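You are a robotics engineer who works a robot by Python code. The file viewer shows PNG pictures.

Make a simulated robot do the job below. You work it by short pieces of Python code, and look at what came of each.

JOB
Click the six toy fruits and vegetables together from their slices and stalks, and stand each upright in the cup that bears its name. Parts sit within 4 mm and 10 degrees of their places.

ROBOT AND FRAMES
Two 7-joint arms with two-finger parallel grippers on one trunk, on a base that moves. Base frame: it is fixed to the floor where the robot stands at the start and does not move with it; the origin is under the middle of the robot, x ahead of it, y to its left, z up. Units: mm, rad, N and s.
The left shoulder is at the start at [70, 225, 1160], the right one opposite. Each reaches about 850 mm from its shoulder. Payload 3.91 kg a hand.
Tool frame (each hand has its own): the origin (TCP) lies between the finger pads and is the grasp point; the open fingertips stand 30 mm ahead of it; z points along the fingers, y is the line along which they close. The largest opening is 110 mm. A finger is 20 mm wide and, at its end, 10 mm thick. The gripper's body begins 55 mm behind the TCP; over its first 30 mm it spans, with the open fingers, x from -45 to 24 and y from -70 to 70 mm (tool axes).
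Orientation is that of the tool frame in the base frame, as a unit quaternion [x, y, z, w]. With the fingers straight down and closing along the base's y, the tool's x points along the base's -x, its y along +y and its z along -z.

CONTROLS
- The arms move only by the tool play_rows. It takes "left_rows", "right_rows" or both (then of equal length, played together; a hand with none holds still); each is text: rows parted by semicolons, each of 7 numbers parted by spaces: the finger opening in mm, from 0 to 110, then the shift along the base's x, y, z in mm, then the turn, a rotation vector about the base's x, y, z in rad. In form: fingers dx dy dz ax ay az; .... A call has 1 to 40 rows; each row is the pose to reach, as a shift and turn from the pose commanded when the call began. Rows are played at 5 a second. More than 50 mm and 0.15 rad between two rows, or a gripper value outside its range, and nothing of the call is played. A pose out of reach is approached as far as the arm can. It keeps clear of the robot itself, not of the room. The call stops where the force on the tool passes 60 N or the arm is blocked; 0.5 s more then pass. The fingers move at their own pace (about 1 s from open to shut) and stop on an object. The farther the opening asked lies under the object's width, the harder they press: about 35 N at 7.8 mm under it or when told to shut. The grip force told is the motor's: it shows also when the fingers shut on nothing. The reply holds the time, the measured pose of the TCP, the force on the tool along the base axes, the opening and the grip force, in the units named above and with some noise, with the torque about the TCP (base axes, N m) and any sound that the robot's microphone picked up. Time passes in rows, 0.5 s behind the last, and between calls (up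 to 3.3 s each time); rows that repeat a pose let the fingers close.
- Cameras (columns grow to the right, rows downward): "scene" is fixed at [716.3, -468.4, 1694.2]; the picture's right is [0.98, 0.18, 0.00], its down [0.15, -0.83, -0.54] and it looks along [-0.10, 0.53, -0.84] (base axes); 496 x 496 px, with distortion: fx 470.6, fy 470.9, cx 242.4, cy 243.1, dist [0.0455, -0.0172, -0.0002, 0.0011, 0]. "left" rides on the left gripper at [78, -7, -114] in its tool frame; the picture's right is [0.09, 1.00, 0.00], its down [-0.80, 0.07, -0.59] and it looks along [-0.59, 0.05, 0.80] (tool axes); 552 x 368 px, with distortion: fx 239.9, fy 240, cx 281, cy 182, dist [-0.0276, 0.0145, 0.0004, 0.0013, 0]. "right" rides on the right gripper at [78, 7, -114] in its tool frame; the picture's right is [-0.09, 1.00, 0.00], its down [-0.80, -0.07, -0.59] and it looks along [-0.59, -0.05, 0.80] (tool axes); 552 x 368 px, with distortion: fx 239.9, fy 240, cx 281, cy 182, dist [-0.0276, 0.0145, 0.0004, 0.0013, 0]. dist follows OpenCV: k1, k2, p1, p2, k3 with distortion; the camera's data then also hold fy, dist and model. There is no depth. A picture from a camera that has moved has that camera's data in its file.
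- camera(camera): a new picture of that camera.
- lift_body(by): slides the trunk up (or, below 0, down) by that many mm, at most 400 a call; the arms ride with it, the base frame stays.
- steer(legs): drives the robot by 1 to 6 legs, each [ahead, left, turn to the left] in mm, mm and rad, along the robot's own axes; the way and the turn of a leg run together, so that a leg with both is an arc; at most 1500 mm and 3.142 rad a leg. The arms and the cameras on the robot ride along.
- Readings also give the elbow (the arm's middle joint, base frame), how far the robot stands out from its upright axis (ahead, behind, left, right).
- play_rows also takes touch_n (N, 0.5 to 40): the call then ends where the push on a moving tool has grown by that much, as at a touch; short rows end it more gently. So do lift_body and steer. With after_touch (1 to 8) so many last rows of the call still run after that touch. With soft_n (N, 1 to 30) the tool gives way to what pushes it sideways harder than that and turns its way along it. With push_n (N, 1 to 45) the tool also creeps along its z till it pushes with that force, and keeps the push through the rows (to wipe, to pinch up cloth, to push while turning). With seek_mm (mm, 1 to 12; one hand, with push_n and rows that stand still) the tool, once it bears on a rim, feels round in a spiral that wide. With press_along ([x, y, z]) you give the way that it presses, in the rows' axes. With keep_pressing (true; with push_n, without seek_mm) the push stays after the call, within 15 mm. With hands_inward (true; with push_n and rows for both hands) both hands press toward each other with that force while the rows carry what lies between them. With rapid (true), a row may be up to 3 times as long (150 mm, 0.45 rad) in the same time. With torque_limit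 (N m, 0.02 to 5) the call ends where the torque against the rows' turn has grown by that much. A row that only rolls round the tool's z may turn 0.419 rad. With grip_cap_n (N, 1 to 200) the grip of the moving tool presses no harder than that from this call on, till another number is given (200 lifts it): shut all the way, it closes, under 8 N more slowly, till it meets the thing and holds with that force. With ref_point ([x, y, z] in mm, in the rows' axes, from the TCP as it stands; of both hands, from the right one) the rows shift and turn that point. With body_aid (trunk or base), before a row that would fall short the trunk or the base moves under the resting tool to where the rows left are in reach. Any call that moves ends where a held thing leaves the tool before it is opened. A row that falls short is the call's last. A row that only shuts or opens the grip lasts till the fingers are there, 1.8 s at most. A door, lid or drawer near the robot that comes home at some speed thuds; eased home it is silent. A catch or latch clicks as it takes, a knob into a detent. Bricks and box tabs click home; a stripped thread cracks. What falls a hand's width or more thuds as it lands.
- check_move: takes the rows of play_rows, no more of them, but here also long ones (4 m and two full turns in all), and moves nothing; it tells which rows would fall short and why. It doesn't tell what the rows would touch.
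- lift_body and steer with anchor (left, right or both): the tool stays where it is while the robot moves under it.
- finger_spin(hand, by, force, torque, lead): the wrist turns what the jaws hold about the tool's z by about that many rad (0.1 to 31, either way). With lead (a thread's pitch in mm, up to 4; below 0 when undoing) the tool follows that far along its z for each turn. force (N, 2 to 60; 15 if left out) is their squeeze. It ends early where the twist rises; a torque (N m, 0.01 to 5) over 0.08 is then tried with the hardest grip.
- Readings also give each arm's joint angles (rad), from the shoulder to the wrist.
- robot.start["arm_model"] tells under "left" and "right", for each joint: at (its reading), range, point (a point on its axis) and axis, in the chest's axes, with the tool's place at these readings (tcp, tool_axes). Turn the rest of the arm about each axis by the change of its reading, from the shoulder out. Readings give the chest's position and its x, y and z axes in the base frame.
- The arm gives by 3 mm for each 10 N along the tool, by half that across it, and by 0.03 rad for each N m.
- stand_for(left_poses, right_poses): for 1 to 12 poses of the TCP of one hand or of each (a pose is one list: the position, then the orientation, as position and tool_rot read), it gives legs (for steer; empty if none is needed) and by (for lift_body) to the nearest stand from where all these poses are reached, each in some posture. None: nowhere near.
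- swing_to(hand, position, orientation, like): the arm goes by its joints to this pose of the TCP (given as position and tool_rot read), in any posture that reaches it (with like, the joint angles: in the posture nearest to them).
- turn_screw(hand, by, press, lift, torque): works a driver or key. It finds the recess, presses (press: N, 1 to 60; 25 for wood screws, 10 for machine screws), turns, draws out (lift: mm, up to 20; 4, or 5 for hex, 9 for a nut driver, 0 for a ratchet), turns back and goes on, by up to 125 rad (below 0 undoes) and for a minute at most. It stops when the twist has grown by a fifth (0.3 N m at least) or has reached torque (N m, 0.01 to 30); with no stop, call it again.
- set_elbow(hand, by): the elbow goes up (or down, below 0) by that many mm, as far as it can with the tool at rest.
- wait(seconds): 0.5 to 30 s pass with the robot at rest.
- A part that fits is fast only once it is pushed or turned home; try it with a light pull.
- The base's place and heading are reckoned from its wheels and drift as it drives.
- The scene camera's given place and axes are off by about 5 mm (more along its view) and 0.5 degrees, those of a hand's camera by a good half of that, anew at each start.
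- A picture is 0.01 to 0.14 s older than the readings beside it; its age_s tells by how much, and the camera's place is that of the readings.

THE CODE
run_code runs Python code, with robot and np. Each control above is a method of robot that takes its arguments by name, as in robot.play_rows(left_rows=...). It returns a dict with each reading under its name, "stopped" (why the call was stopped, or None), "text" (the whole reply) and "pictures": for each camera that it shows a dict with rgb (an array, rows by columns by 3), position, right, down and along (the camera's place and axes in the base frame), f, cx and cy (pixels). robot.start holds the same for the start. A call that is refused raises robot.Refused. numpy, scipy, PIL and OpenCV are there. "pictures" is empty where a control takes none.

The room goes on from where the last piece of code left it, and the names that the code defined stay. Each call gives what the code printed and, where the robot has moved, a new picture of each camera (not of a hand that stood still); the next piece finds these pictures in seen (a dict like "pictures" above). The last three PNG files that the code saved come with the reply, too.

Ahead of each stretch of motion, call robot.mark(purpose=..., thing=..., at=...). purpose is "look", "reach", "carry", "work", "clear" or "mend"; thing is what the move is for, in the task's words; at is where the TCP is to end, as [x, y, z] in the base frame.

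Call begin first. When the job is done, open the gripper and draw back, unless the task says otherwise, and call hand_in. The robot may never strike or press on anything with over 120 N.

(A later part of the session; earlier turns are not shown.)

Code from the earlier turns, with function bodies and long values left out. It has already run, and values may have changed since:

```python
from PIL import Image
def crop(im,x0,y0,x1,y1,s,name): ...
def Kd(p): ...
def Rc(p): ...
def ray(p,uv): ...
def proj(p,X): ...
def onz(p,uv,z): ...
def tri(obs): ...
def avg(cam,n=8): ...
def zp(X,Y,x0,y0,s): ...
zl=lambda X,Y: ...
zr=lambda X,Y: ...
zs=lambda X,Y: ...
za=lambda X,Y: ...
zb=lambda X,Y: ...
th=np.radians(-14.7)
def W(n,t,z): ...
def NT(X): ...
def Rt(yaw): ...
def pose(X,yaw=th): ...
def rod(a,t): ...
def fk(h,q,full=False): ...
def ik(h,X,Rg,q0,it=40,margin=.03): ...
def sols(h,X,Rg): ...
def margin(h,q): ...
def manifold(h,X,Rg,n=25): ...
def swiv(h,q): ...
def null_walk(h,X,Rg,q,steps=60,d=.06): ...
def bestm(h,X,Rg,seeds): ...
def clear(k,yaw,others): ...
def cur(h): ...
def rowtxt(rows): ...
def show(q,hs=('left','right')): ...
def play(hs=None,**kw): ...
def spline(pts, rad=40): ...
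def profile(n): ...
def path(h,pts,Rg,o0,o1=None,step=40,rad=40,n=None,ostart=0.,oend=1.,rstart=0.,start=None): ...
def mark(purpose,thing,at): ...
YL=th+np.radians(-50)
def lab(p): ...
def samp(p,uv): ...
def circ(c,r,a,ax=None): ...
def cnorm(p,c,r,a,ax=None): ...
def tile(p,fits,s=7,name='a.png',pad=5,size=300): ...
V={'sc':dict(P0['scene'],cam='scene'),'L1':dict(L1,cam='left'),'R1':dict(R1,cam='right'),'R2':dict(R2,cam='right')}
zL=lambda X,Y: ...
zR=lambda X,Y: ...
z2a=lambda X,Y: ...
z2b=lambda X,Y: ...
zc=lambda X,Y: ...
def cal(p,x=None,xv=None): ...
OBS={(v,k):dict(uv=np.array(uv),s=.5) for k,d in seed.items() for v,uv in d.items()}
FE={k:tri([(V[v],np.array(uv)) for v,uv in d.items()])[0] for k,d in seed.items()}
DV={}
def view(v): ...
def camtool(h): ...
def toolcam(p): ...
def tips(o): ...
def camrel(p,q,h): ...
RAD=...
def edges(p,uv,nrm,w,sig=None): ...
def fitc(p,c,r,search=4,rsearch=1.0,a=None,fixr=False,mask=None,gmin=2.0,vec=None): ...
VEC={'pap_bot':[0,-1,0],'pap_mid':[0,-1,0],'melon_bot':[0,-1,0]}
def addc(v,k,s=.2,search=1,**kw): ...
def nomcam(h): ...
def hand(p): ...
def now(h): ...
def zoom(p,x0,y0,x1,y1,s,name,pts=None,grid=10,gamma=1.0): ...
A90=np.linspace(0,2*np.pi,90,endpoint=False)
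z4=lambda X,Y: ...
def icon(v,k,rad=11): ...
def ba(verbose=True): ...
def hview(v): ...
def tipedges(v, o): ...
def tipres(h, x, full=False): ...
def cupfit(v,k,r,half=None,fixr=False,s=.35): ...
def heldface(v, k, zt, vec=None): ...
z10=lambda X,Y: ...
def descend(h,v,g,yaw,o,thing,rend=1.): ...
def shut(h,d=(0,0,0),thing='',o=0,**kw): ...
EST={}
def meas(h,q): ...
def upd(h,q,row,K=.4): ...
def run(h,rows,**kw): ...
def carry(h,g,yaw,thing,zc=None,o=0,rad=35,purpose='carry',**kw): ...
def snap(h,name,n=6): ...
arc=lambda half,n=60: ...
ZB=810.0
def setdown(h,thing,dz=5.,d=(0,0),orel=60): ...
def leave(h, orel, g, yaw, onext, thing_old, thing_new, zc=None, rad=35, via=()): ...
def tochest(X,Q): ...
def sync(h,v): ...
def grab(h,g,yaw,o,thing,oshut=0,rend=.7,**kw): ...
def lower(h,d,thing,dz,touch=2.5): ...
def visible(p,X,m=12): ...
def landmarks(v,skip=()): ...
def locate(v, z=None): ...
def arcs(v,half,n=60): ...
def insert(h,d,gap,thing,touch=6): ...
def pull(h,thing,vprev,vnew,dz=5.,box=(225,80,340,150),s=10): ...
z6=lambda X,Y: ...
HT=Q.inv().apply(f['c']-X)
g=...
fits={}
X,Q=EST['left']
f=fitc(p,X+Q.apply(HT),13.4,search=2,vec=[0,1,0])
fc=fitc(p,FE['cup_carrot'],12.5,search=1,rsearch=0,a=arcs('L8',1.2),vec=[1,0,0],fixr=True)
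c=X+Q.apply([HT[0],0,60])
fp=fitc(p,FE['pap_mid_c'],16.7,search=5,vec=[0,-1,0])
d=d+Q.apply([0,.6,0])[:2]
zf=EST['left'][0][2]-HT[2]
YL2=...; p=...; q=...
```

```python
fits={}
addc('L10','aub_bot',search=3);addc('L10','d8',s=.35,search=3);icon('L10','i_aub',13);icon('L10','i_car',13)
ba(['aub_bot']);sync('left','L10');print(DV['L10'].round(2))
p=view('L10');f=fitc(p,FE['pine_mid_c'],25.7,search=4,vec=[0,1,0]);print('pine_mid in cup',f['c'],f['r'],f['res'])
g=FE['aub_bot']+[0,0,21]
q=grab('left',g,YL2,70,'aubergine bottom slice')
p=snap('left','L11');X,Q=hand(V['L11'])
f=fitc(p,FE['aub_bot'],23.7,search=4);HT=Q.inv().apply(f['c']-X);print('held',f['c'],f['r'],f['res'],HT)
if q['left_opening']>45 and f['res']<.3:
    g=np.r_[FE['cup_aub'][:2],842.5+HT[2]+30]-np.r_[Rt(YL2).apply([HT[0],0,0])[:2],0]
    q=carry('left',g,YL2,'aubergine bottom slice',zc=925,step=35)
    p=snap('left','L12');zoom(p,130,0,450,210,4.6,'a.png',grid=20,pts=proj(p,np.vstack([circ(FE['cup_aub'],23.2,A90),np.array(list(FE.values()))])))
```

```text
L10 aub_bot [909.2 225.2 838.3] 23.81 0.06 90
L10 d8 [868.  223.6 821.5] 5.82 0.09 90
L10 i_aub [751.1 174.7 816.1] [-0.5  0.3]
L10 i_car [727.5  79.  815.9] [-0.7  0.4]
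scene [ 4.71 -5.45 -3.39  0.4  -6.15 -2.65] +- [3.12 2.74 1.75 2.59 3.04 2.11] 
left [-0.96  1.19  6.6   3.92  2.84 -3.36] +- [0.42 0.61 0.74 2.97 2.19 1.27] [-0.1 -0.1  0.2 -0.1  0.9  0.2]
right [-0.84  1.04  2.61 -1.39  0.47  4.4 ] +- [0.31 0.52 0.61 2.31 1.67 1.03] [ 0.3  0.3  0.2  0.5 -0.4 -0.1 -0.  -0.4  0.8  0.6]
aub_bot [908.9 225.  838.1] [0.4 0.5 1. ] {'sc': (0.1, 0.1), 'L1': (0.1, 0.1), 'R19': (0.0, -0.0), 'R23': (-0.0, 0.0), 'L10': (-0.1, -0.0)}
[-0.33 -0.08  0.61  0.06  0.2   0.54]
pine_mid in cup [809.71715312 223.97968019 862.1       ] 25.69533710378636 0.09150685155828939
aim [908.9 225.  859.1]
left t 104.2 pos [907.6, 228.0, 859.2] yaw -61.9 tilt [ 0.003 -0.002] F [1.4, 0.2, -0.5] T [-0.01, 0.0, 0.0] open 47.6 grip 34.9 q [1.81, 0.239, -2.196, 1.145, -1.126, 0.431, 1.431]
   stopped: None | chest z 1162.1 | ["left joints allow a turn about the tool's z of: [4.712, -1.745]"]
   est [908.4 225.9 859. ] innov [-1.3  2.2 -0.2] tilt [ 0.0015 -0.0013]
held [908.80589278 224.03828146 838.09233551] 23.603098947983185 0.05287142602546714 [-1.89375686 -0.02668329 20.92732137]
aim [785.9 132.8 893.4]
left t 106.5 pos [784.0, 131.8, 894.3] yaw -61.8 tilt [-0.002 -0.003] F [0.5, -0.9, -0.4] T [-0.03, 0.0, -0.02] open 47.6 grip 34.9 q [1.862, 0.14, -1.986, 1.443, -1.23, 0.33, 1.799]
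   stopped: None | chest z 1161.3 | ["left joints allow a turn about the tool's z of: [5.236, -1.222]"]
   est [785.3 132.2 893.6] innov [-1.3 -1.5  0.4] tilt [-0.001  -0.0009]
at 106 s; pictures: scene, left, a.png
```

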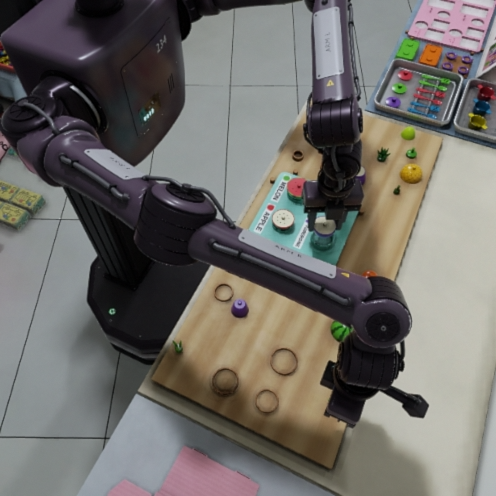

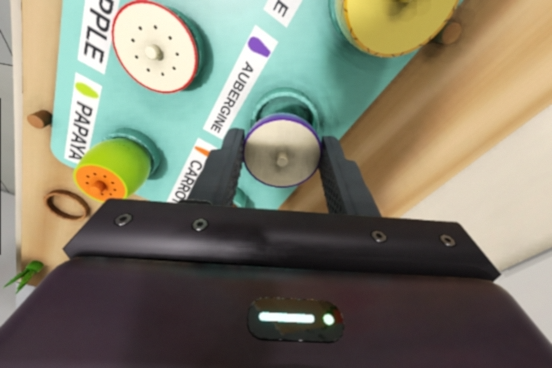

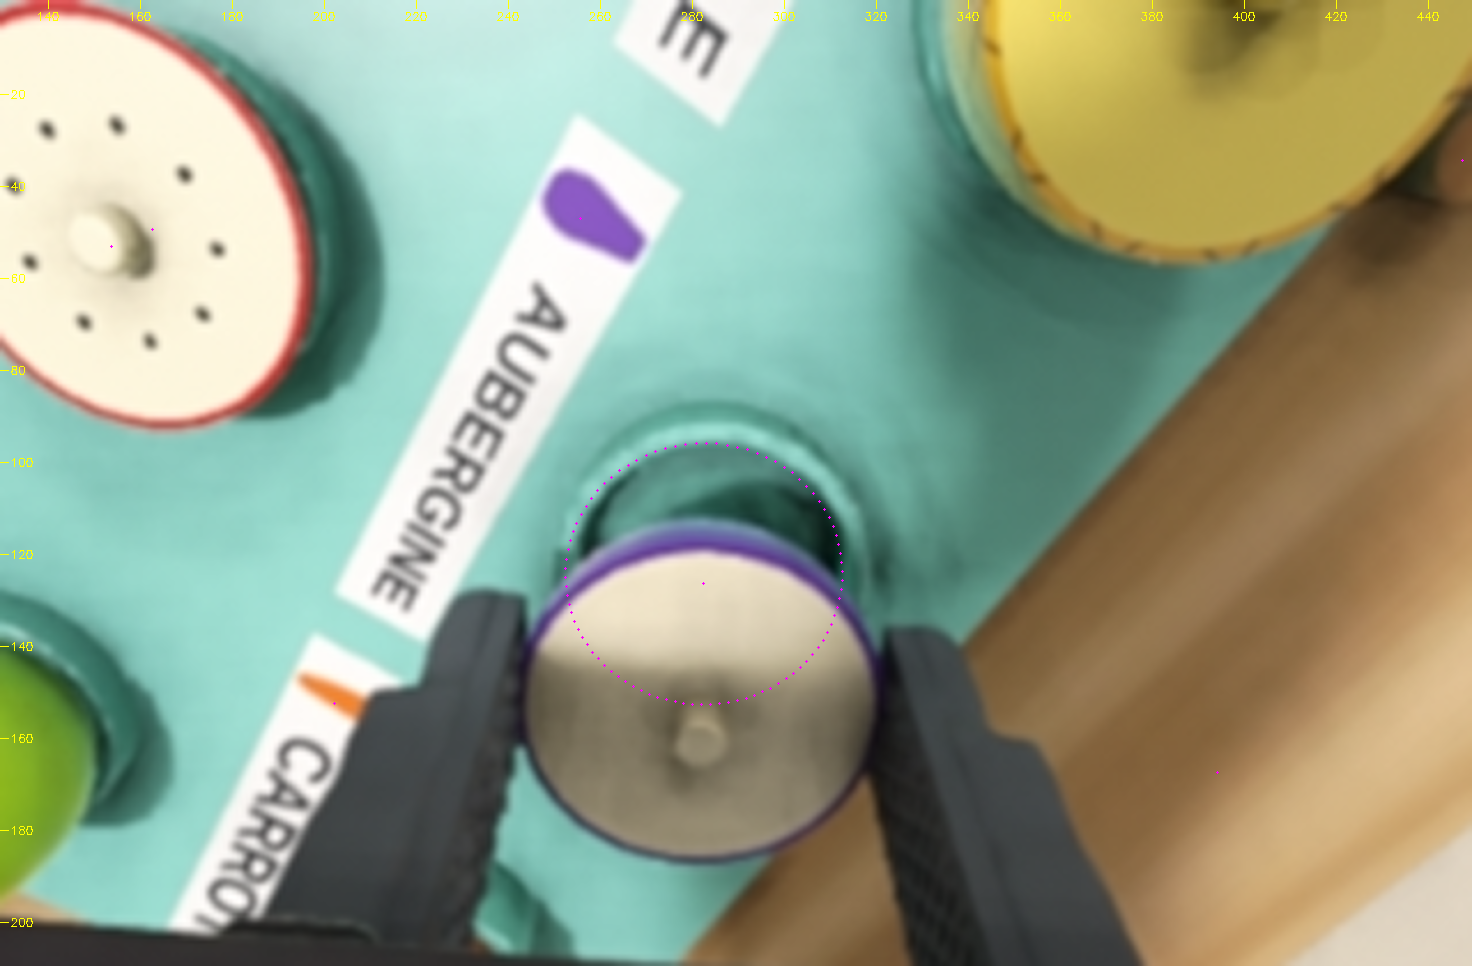

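```python
fits={}
icon('L12','i_aub',13);icon('L12','i_pap',13);addc('L12','d3',s=.5,search=3);cupfit('L12','cup_aub',23.2,1.0,fixr=True,s=.5)
for v in ['L12','R13','R14']: addc(v,'apple_bot_c',search=3)
ba(['cup_aub','apple_bot_c','cup_apple']);sync('left','L12');X,Q=EST['left'];print(DV['L12'].round(2))
p=view('L12');f=fitc(p,X+Q.apply(HT),23.7,search=2);HT=Q.inv().apply(f['c']-X);print(HT,f['r'])
fc=fitc(p,FE['cup_aub'],23.2,search=1,rsearch=0,a=arcs('L12',1.),vec=[1,0,0],fixr=True);print(fc['c'])
c=f['c'];d=(FE['cup_aub'][:2]+fc['c'][:2])/2-c[:2];print(d,c)
assert np.linalg.norm(d)<3
q=lower('left',d,'aubergine bottom slice',c[2]-842.7)
zf=EST['left'][0][2]-HT[2];print('face z',zf)
p=snap('left','L13');zoom(p,190,60,380,200,7,'a.png')
if abs(zf-842.7)<2.2:
    FE['aub_bot_c']=EST['left'][0]+EST['left'][1].apply(HT)
    q=leave('left',66,np.r_[FE['aub_mid'][:2],908],YL2,66,'aubergine bottom slice','aubergine middle slice',zc=925)
    p=snap('left','L14');zoom(p,150,0,450,210,5,'b.png')
```

```text
L12 i_aub [753.1 175.8 816.2] [ 2.4 -0.4]
L12 i_pap [635.6 105.8 815.7] [ 1.7 -1.1]
L12 d3 [596.3  68.  820.3] 5.88 0.05 90
L12 cup_aub [787.47 131.59 828.32] 23.2 0.13
L12 apple_bot_c [694.3 156.5 837.5] 23.69 0.1 90
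R13 apple_bot_c [693.5 156.7 837.5] 23.69 0.07 74
R14 apple_bot_c [693.3 156.8 837.5] 23.86 0.06 79
scene [ 4.83 -5.57 -3.44  0.36 -6.18 -2.56] +- [3.12 2.73 1.75 2.58 3.04 2.11] 
left [-1.05  1.21  6.64  3.9   3.31 -3.47] +- [0.38 0.59 0.71 2.95 1.99 1.24] [-0.2 -0.2  0.2 -0.2  0.9  0.1]
right [-0.76  1.1   2.54 -0.85  0.03  4.33] +- [0.31 0.49 0.6  2.15 1.63 1.02] [ 0.3  0.3  0.3  0.5 -0.3 -0.  -0.  -0.4  0.8  0.7]
cup_aub [786.4 131.1 828.4] [0.4 0.4 0.9] {'sc': (0.3, -0.3), 'R1': (0.2, 0.8), 'L1': (0.0, 0.2), 'R8': (-0.1, 0.0), 'L8': (-0.2, -0.0), 'L12': (0.1, -0.0)}
apple_bot_c [693.9 156.2 839.1] [0.3 0.4 0.7] {'L12': (0.0, 0.0), 'R13': (-0.0, 0.0), 'R14': (0.0, -0.0)}
cup_apple [693.3 155.1 822.9] [0.4 0.5 1.2] {'sc': (-0.3, 0.1), 'R1': (-0.3, 0.2), 'L1': (-0.3, 0.5), 'R8': (-0.2, -0.1)}
[-1.1   0.1   0.21 -0.12 -0.18 -1.73]
[-1.84270153 -0.04909888 20.92732984] 23.54015156256209
[786.38343156 131.01007938 828.41623407]
[1.71849937 1.22917256] [784.67475143 129.81453937 872.55854882]
aim [786.1 132.9 863.6]
left t 108.8 pos [785.7, 132.5, 863.7] yaw -61.9 tilt [-0.004 -0.002] F [0.4, -0.8, -0.9] T [0.04, 0.01, 0.03] open 47.6 grip 34.6 q [1.806, 0.124, -2.026, 1.414, -1.178, 0.291, 1.792]
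   stopped: stopped in row 9 (left hand): the force on the tool changed by as much as was asked; the commanded pose now lies on the row's line, as far along as the tool got | chest z 1165.0 | ["left joints allow a turn about the tool's z of: [5.061, -1.222]", "stopped in row 9 (left hand): the force on the tool changed by as much as was asked; the commanded pose now lies on the row's line, as far along as the tool got"]
   est [786.6 132.4 863.7] innov [ 1.2 -1.2  6. ] tilt [-0.0022 -0.0018]
face z 842.727280231457
left t 109.5 pos [787.8, 132.7, 864.9] yaw -61.7 tilt [-0.001 -0.002] F [-0.8, -0.6, 0.1] T [0.04, 0.01, -0.02] open 65.9 grip 0.0 q [1.806, 0.126, -2.028, 1.412, -1.18, 0.295, 1.789]
   stopped: None | chest z 1165.1 | ["left joints allow a turn about the tool's z of: [5.061, -1.222]"]
   est [787.3 132.4 864. ] innov [1.8 0.  0.9] tilt [-0.0023 -0.0014]
aim [849.8 325.5 908. ]
left t 112.3 pos [848.8, 325.9, 908.2] yaw -61.7 tilt [ 0.    -0.003] F [0.5, 0.5, -0.7] T [0.01, 0.03, 0.0] open 65.9 grip 0.0 q [1.983, 0.648, -2.131, 1.646, -1.239, 0.297, 1.456]
   stopped: None | chest z 1164.6 | ["left joints allow a turn about the tool's z of: [4.538, -1.571]"]
   est [849.8 325.3 907.9] innov [-0.1 -0.3 -0.2] tilt [ 0.0002 -0.0008]
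at 112 s; pictures: scene, left, a.png, b.png
```

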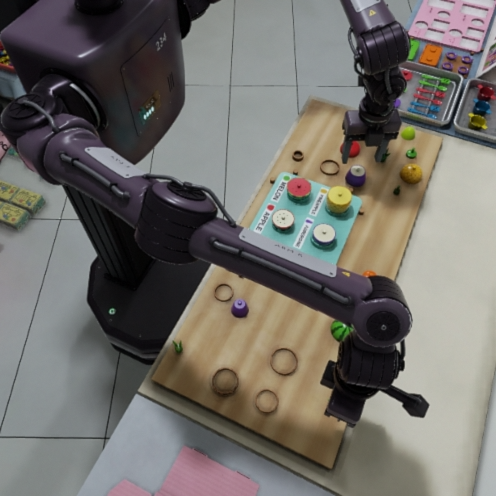

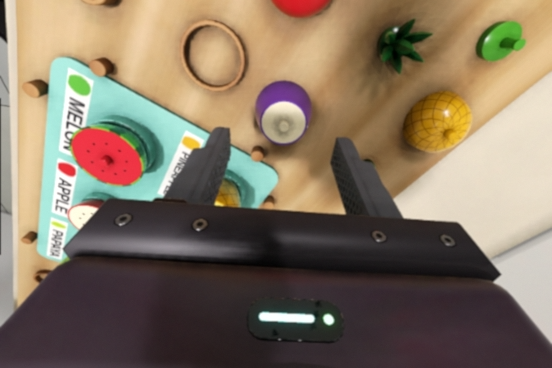

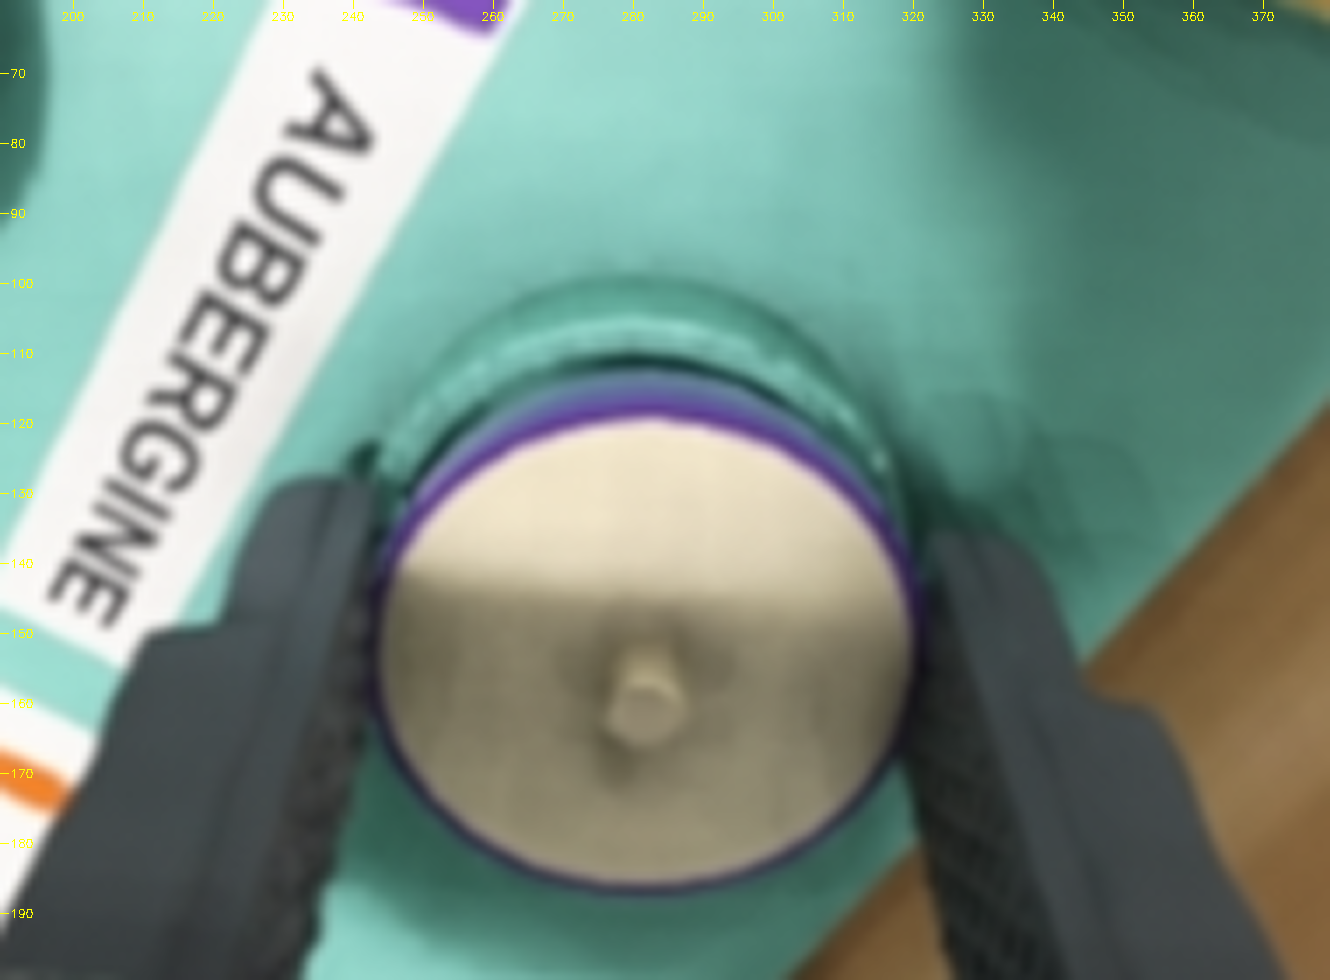

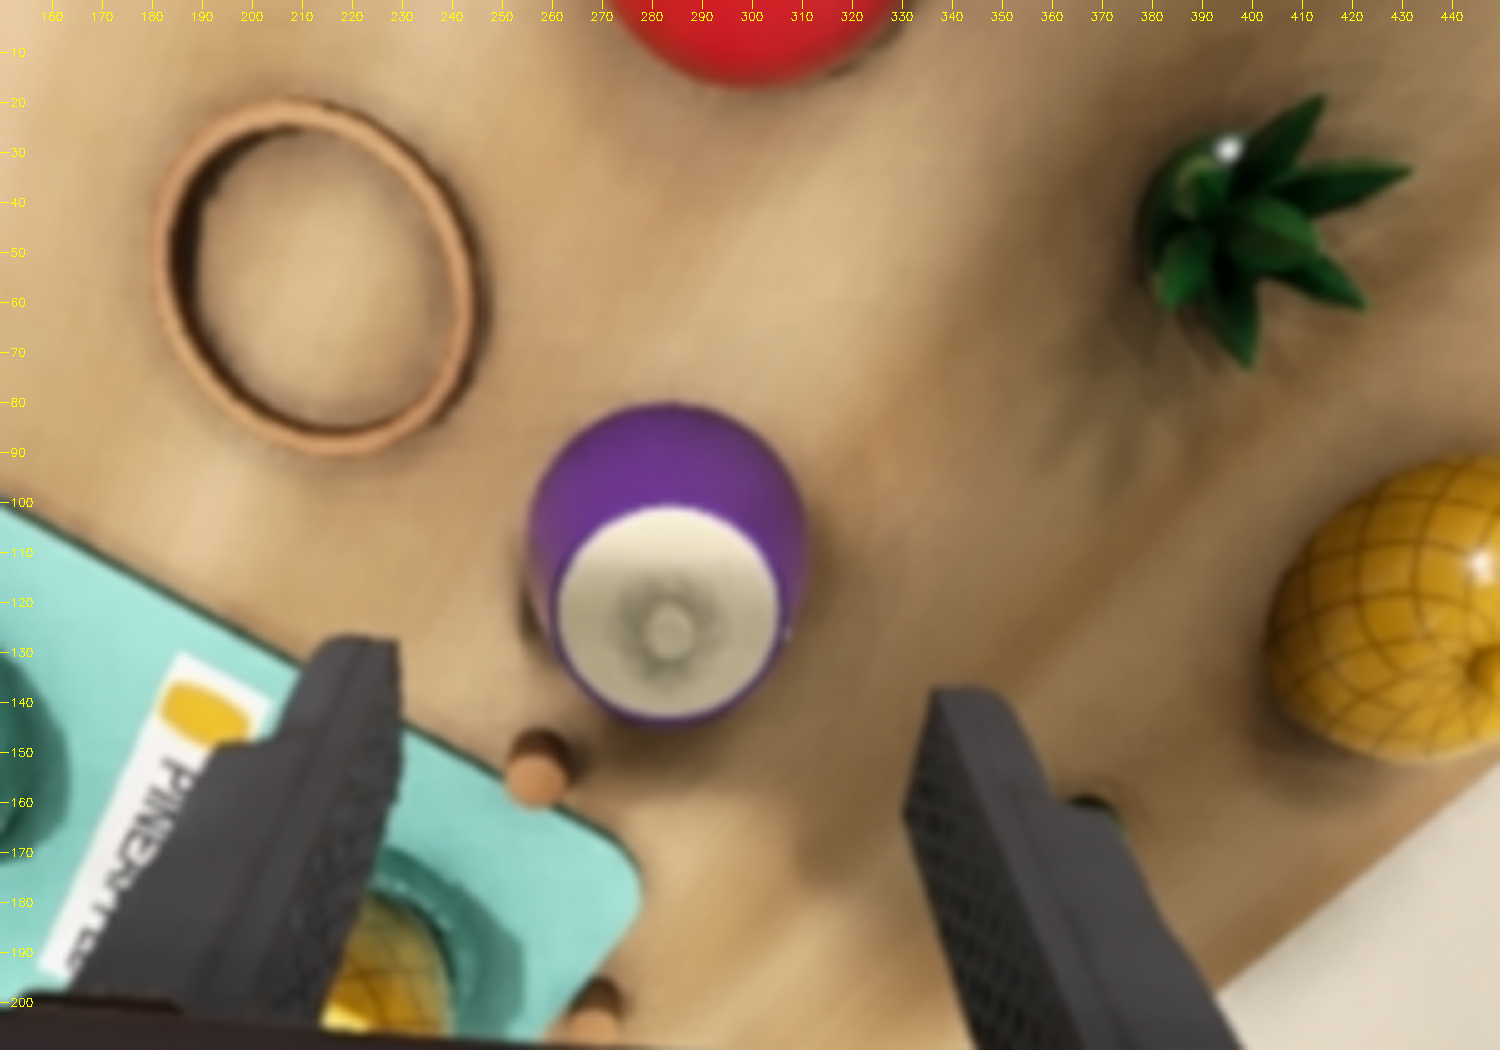

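```python
fits={}
addc('L14','aub_mid',search=3)
for k in ['d5','d6','d7']: addc('L14',k,s=.35,search=3)
icon('L14','i_melon',13);icon('L14','i_apple',13)
RAD['melon_bot_c']=27.4;VEC['melon_bot_c']=[0,-1,0];addc('L14','melon_bot_c',search=4)
V['sc3']=dict(avg('scene',8),cam='scene');p2=cal(V['sc3'])
f=fitc(p2,FE['melon_bot_c'],26.9,search=2,vec=[0,-1,0]);OBS['sc','melon_bot_c']=dict(uv=f['uv'],s=.25);fits['sc melon']=(p2,f)
f=fitc(p2,FE['apple_bot_c'],23.3,search=2,vec=[0,1,0]);OBS['sc','apple_bot_c']=dict(uv=f['uv'],s=.25);fits['sc apple']=(p2,f)
ba(['aub_mid','melon_bot_c','cup_melon','apple_bot_c']);sync('left','L14');print(DV['L14'].round(2));tile(None,fits,name='b.png')
def descend(h,g,yaw,o,thing,rend=.7):
    st=EST[h];rows=path(h,[g],Rt(yaw),o,step=20,start=st)
    rv=np.array(rows[-1][4:]);n=len(rows);k=min(n,max(int(np.ceil(np.linalg.norm(rv)/.14)),int(round(n*rend))))
    for i,rw in enumerate(rows): rw[4:]=list(rv*min(1,(i+1)/k))
    mark('reach',thing,g);print('aim',np.round(g,1));return run(h,rows)
q=descend('left',np.r_[FE['aub_mid'][:2],ZB+34.5],YL2,62,'aubergine middle slice')
p=snap('left','L15');zoom(p,190,70,380,210,7,'a.png')
addc('L15','aub_mid',search=4);landmarks('L15',skip=['i_pine','i_aub','i_apple','i_pap','i_car','d1','d2','d3','d4','d8']);addc('L15','melon_bot_c',search=4);locate('L15')
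```

```text
L14 aub_mid [850.7 325.9 840.2] 17.12 0.06 90
L14 d5 [653.1 280.6 821.9] 5.9 0.07 90
L14 d6 [705.4 315.6 822.2] 5.75 0.06 90
L14 d7 [840.5 279.8 821.4] 5.69 0.07 90
L14 i_melon [686.4 294.8 816.5] [ 2.  -0.4]
L14 i_apple [661.1 199.6 815.3] [ 1.2 -0.1]
L14 melon_bot_c [720.  250.9 844.8] 27.47 0.15 90
scene [ 4.42 -5.1  -3.05  0.67 -5.69 -2.67] +- [3.06 2.69 1.72 2.54 2.98 2.05] 
left [-1.    1.33  6.65  4.5   3.   -3.58] +- [0.37 0.57 0.71 2.77 1.92 1.22] [-0.2 -0.2  0.1 -0.2  0.9  0. ]
right [-0.8   1.15  2.58 -0.43  0.23  4.45] +- [0.3  0.49 0.59 2.13 1.62 1.01] [ 0.4  0.4  0.3  0.5 -0.4 -0.  -0.  -0.4  0.8  0.7]
aub_mid [849.9 325.5 840.1] [0.4 0.4 0.8] {'sc': (0.0, -0.1), 'L1': (0.2, -0.1), 'R1': (-0.0, 0.1), 'L4': (-0.0, 0.1), 'L14': (-0.0, -0.1)}
melon_bot_c [718.1 249.  843.3] [0.4 0.5 0.8] {'L14': (0.0, 0.0), 'sc': (-0.1, -0.0)}
cup_melon [718.1 250.4 826.1] [0.4 0.4 0.8] {'sc': (-0.0, -0.9), 'R1': (0.1, -0.1), 'L1': (-0.4, -0.1), 'R17': (0.1, -0.1), 'L4': (-0.0, 0.1)}
apple_bot_c [693.9 156.2 839.2] [0.3 0.3 0.7] {'L12': (-0.0, 0.0), 'R13': (-0.0, 0.1), 'R14': (-0.0, -0.0), 'sc': (0.3, 2.5)}
[-0.6   0.14 -0.07 -0.16 -1.09 -0.58]
aim [849.9 325.5 844.5]
left t 113.6 pos [848.8, 327.9, 844.0] yaw -61.9 tilt [0.006 0.001] F [-0.4, 1.3, -0.5] T [-0.03, -0.01, -0.02] open 61.9 grip 0.0 q [1.862, 0.627, -2.182, 1.609, -1.124, 0.208, 1.457]
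   stopped: None | chest z 1162.5 | ["left joints allow a turn about the tool's z of: [4.538, -1.571]"]
   est [849.7 325.9 844.1] innov [-0.5  1.  -1. ] tilt [0.0022 0.0004]
L15 aub_mid [850.2 323.3 840.1] 17.13 0.07 90
L15 d6 [703.8 312.7 821.9] 5.74 0.06 89
L15 melon_bot_c [717.6 246.3 843.3] 27.97 0.13 51
locate L15 ['aub_mid', 'd6', 'melon_bot_c'] [ 0.47 -1.65 -0.53  0.55 -0.11  0.15] res [ 0.2 -0.1  0.   0.3 -0.2 -0.2] [849.64 327.64 843.49]
at 114 s; pictures: scene, left, b.png, a.png
```

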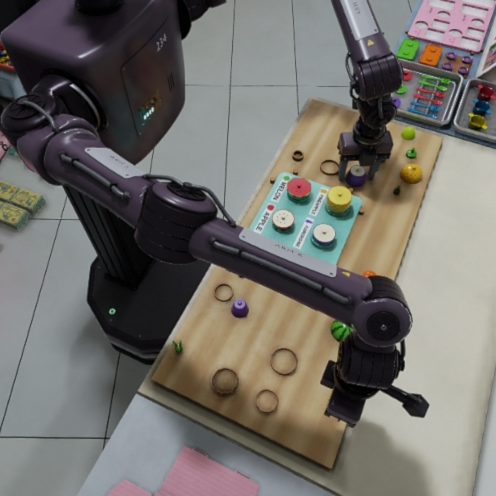

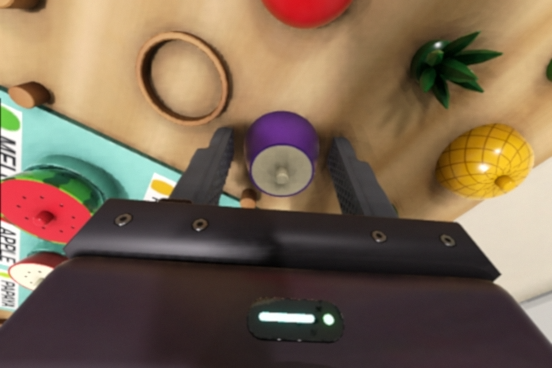

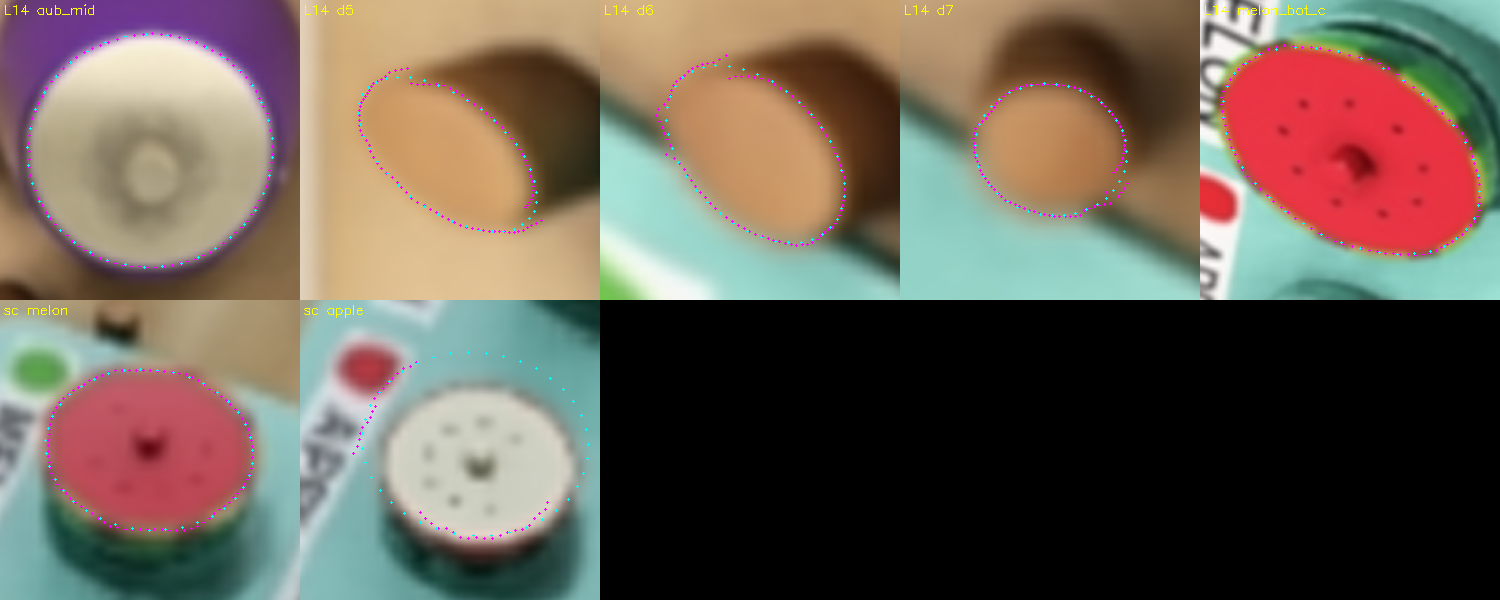

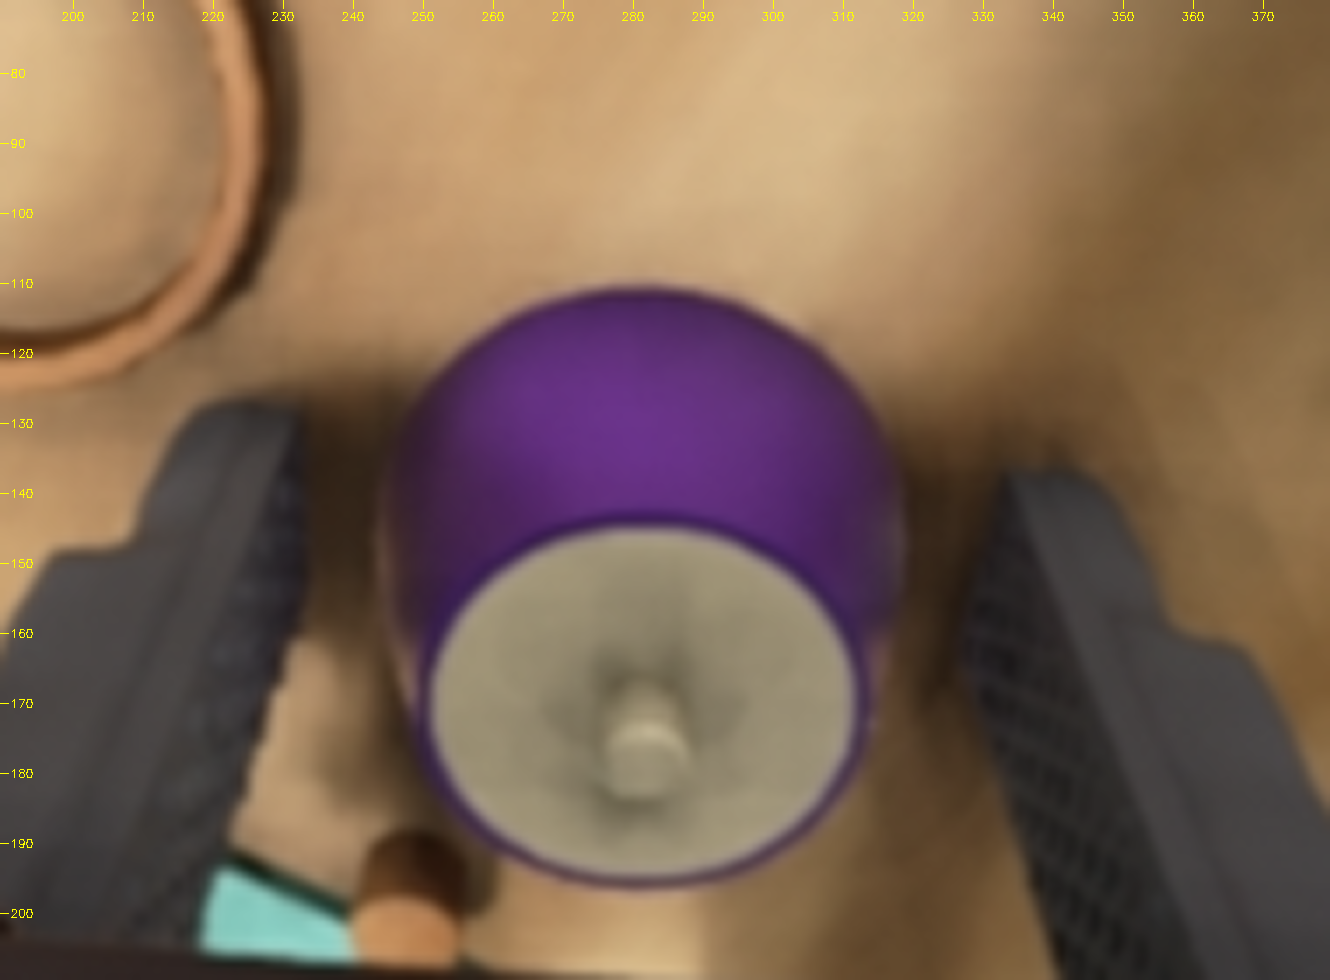

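```python
del OBS['sc','apple_bot_c']
sync('left','L15');p=view('L15')
for zb_ in (809,810,811,812):
    f=fitc(p,np.r_[FE['aub_mid'][:2],zb_],25,search=2,rsearch=.5,a=arcs('L15',1.15));print(zb_,EST['left'][1].inv().apply(f['c']-FE['aub_mid']).round(2),round(f['r'],2),round(f['res'],2))
def shut(h,thing,d=(0,0,0),o=0,**kw):
    mark('reach',thing,EST[h][0]+d)
    rows=[[o,*d,0,0,0],[o,*d,0,0,0]] if np.any(d) else [[o,0,0,0,0,0,0]]
    return run(h,rows,**kw)
Xs=EST['left'][0].copy()
q=shut('left','aubergine middle slice');EST['left']=(Xs,EST['left'][1])
p=snap('left','L16');X,Q=hand(V['L16'])
f=fitc(p,FE['aub_mid'],17.13,search=4);HT=Q.inv().apply(f['c']-X);HB=X[2]-ZB;print('held',f['c'],f['r'],f['res'],HT,HB)
if q['left_opening']>44 and f['res']<.3:
    g=np.r_[FE['aub_bot_c'][:2],842.7+HB+22]-np.r_[Rt(YL2).apply([HT[0],0,0])[:2],0]
    q=carry('left',g,YL2,'aubergine middle slice',zc=925,step=40)
    p=snap('left','L17');zoom(p,190,50,380,200,7,'a.png')
```

```text
809 [-0.87 -0.08 31.09] 24.93 0.06
810 [-0.34 -0.13 30.09] 24.76 0.06
811 [ 0.19 -0.18 29.09] 24.59 0.06
812 [ 0.72 -0.23 28.09] 24.41 0.06
left t 114.8 pos [849.3, 328.4, 843.3] yaw -61.8 tilt [0.001 0.004] F [-0.1, 0.3, 0.5] T [0.01, 0.01, -0.02] open 47.4 grip 35.2 q [1.864, 0.627, -2.18, 1.607, -1.127, 0.213, 1.454]
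   stopped: None | chest z 1162.5 | ["left joints allow a turn about the tool's z of: [4.538, -1.571]"]
   est [849.4 327.7 843.9] innov [-0.5  0.1  0.9] tilt [0.0022 0.0024]
held [850.44362964 324.99716574 840.09275674] 17.111161920190508 0.05948750914225906 [-2.75992917  0.16401141  3.3942536 ] 33.49156259935455
aim [786.3 133.2 898.2]
left t 117.6 pos [785.7, 133.5, 900.6] yaw -61.9 tilt [ 0.004 -0.001] F [0.1, -0.3, -0.9] T [0.0, -0.04, 0.02] open 47.4 grip 35.0 q [1.861, 0.147, -1.974, 1.442, -1.246, 0.319, 1.787]
   stopped: None | chest z 1165.5 | ["left joints allow a turn about the tool's z of: [5.236, -1.222]"]
   est [786.3 132.9 899.1] innov [ 0.2 -0.7  2.4] tilt [ 0.0018 -0.0005]
at 118 s; pictures: scene, left, a.png
```

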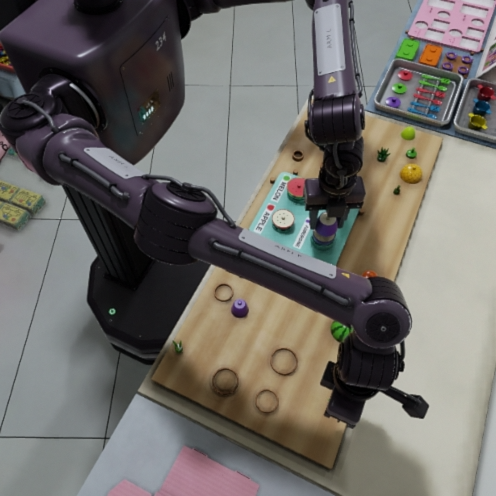

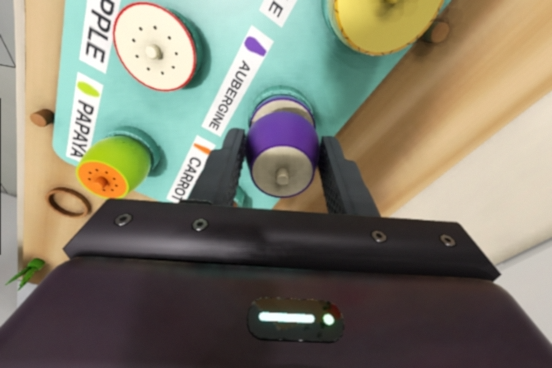

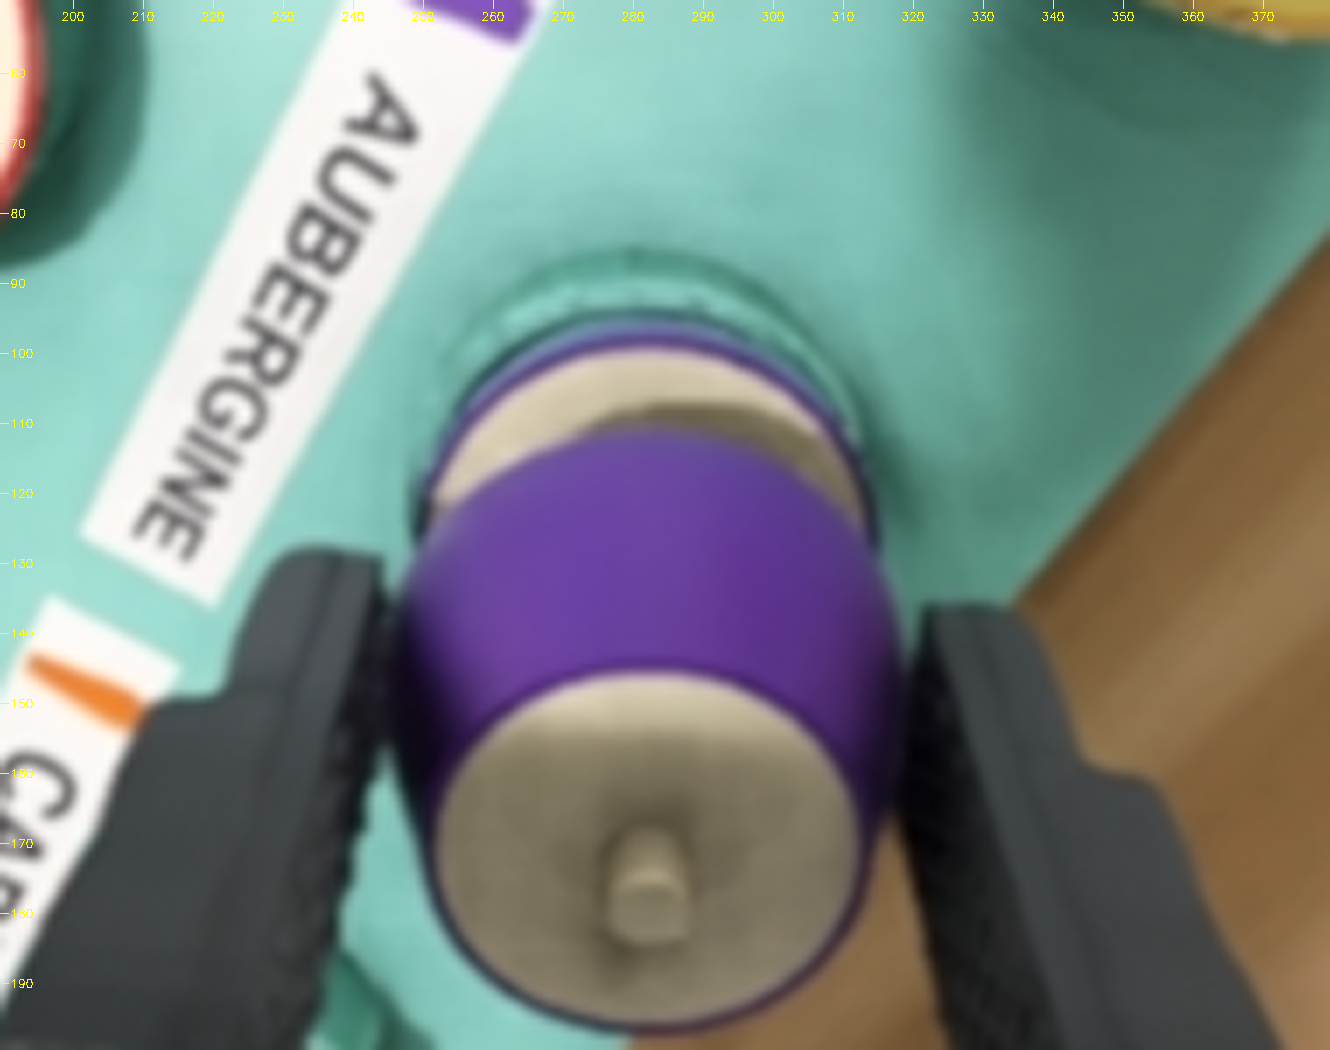

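```python
ZB=810.4;HB=33.1
fits={}
icon('L17','i_aub',13);icon('L17','i_pap',13);addc('L17','d3',s=.5,search=3);addc('L17','apple_bot_c',search=3);locate('L17');sync('left','L17')
p=view('L17');X,Q=EST['left'];tl=lambda c:Q.inv().apply(c-X)
fh=fitc(p,X+Q.apply(HT),17.1,search=2);print('top',tl(fh['c']).round(2),round(fh['r'],2))
fb=fitc(p,X+Q.apply([HT[0],0,HB]),24.7,search=2,rsearch=0,a=arcs('L17',.9),vec=[0,-.6,.8],fixr=True);print('base',tl(fb['c']).round(2),fb['res'])
ft=fitc(p,np.r_[FE['aub_bot_c'][:2],842.7],23.6,search=2,rsearch=0,a=arcs('L17',1.1),vec=[0,.6,-.8],fixr=True);print('target',ft['c'].round(2),tl(ft['c']).round(2),ft['res'],'pred',tl(FE['aub_bot_c']).round(2))
tile(None,dict(h=(p,fh),t=(p,ft),b=(p,fb)),name='b.png')
hb=.7*fb['c'][:2]+.3*(fh['c']+Q.apply([0,0,30]))[:2];d=ft['c'][:2]-hb;print(d)
assert np.linalg.norm(d)<3 and ft['res']<.15 and fb['res']<.15
q=insert('left',d,X[2]-HB-842.7,'aubergine middle slice')
p=snap('left','L18')
if 'snap' in q['text']: q=pull('left','aubergine middle slice','L18','L19')
else: zoom(p,190,50,380,200,7,'a.png')
```

```text
L17 i_aub [751.6 175.3 816.2] [-0.3 -0.4]
L17 i_pap [634.5 105.2 815.4] [ 0.2 -0.5]
L17 d3 [595.8  67.8 820.7] 5.85 0.07 90
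L17 apple_bot_c [693.9 156.5 839.2] 23.33 0.1 90
locate L17 ['i_aub', 'i_pap', 'd3', 'apple_bot_c'] [ 0.09  0.47 -0.31  0.03  0.5  -0.04] res [ 0.5 -0.1 -0.4  0.2  0.7 -0.3 -0.3  0.1] [786.56 132.81 899.67]
top [-3.58  0.43  3.4 ] 17.85
base [-2.64  0.19 33.1 ] 0.1510026689393696
target [787.3 131.  842.7] [-1.89  0.19 56.97] 0.07588596822124989 pred [-2.22 -0.31 56.94]
[-0.25791747  0.98168811]
Traceback (most recent call last):
  File "code66", line 11, in <module>
    assert np.linalg.norm(d)<3 and ft['res']<.15 and fb['res']<.15
           ^^^^^^^^^^^^^^^^^^^^^^^^^^^^^^^^^^^^^^^^^^^^^^^^^^^^^^^
AssertionError
at 118 s; pictures: b.png
```

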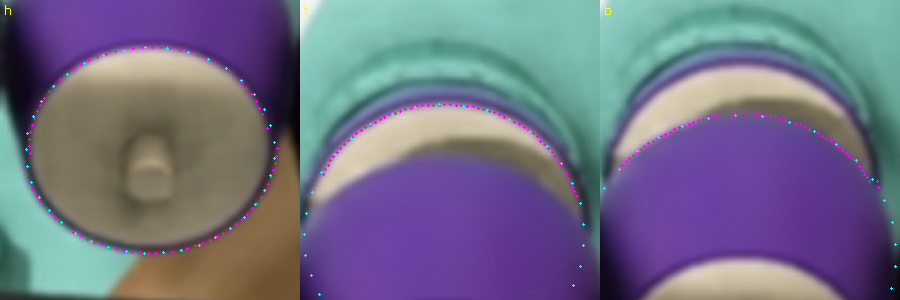

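```python
d=Q.apply([.75,0,0])[:2]
q=insert('left',d,X[2]-HB-842.7,'aubergine middle slice')
p=snap('left','L18')
if 'snap' in q['text']: q=pull('left','aubergine middle slice','L18','L19')
else: zoom(p,190,50,380,200,7,'a.png')
```

```text
left t 120.3 pos [786.5, 133.9, 876.9] yaw -61.9 tilt [0.003 0.   ] F [-1.5, -0.3, -0.1] T [-0.03, 0.04, 0.0] open 47.4 grip 35.1 q [1.834, 0.134, -2.016, 1.433, -1.196, 0.304, 1.796]
   stopped: stopped in row 10 (left hand): the force on the tool changed by as much as was asked; the commanded pose now lies on the row's line, as far along as the tool got | chest z 1164.1 | ["left joints allow a turn about the tool's z of: [5.061, -1.222]", 'heard: snap', "stopped in row 10 (left hand): the force on the tool changed by as much as was asked; the commanded pose now lies on the row's line, as far along as the tool got"]
   est [786.6 133.4 876.2] innov [ 0.5 -0.4  4.4] tilt [ 0.0027 -0.0003]
gap left 0.4 SNAP
left t 121.1 pos [788.2, 133.3, 880.9] yaw -61.9 tilt [0.003 0.   ] F [-0.1, 0.0, 0.7] T [0.01, 0.03, 0.02] open 47.4 grip 34.9 q [1.841, 0.138, -2.012, 1.433, -1.203, 0.311, 1.791]
   stopped: None | chest z 1164.1 | ["left joints allow a turn about the tool's z of: [5.061, -1.222]"]
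   est [787.4 133.3 881.2] innov [ 1.9 -0.3  0.1] tilt [ 0.0032 -0.0003]
at 121 s; pictures: scene, left, a.png
```

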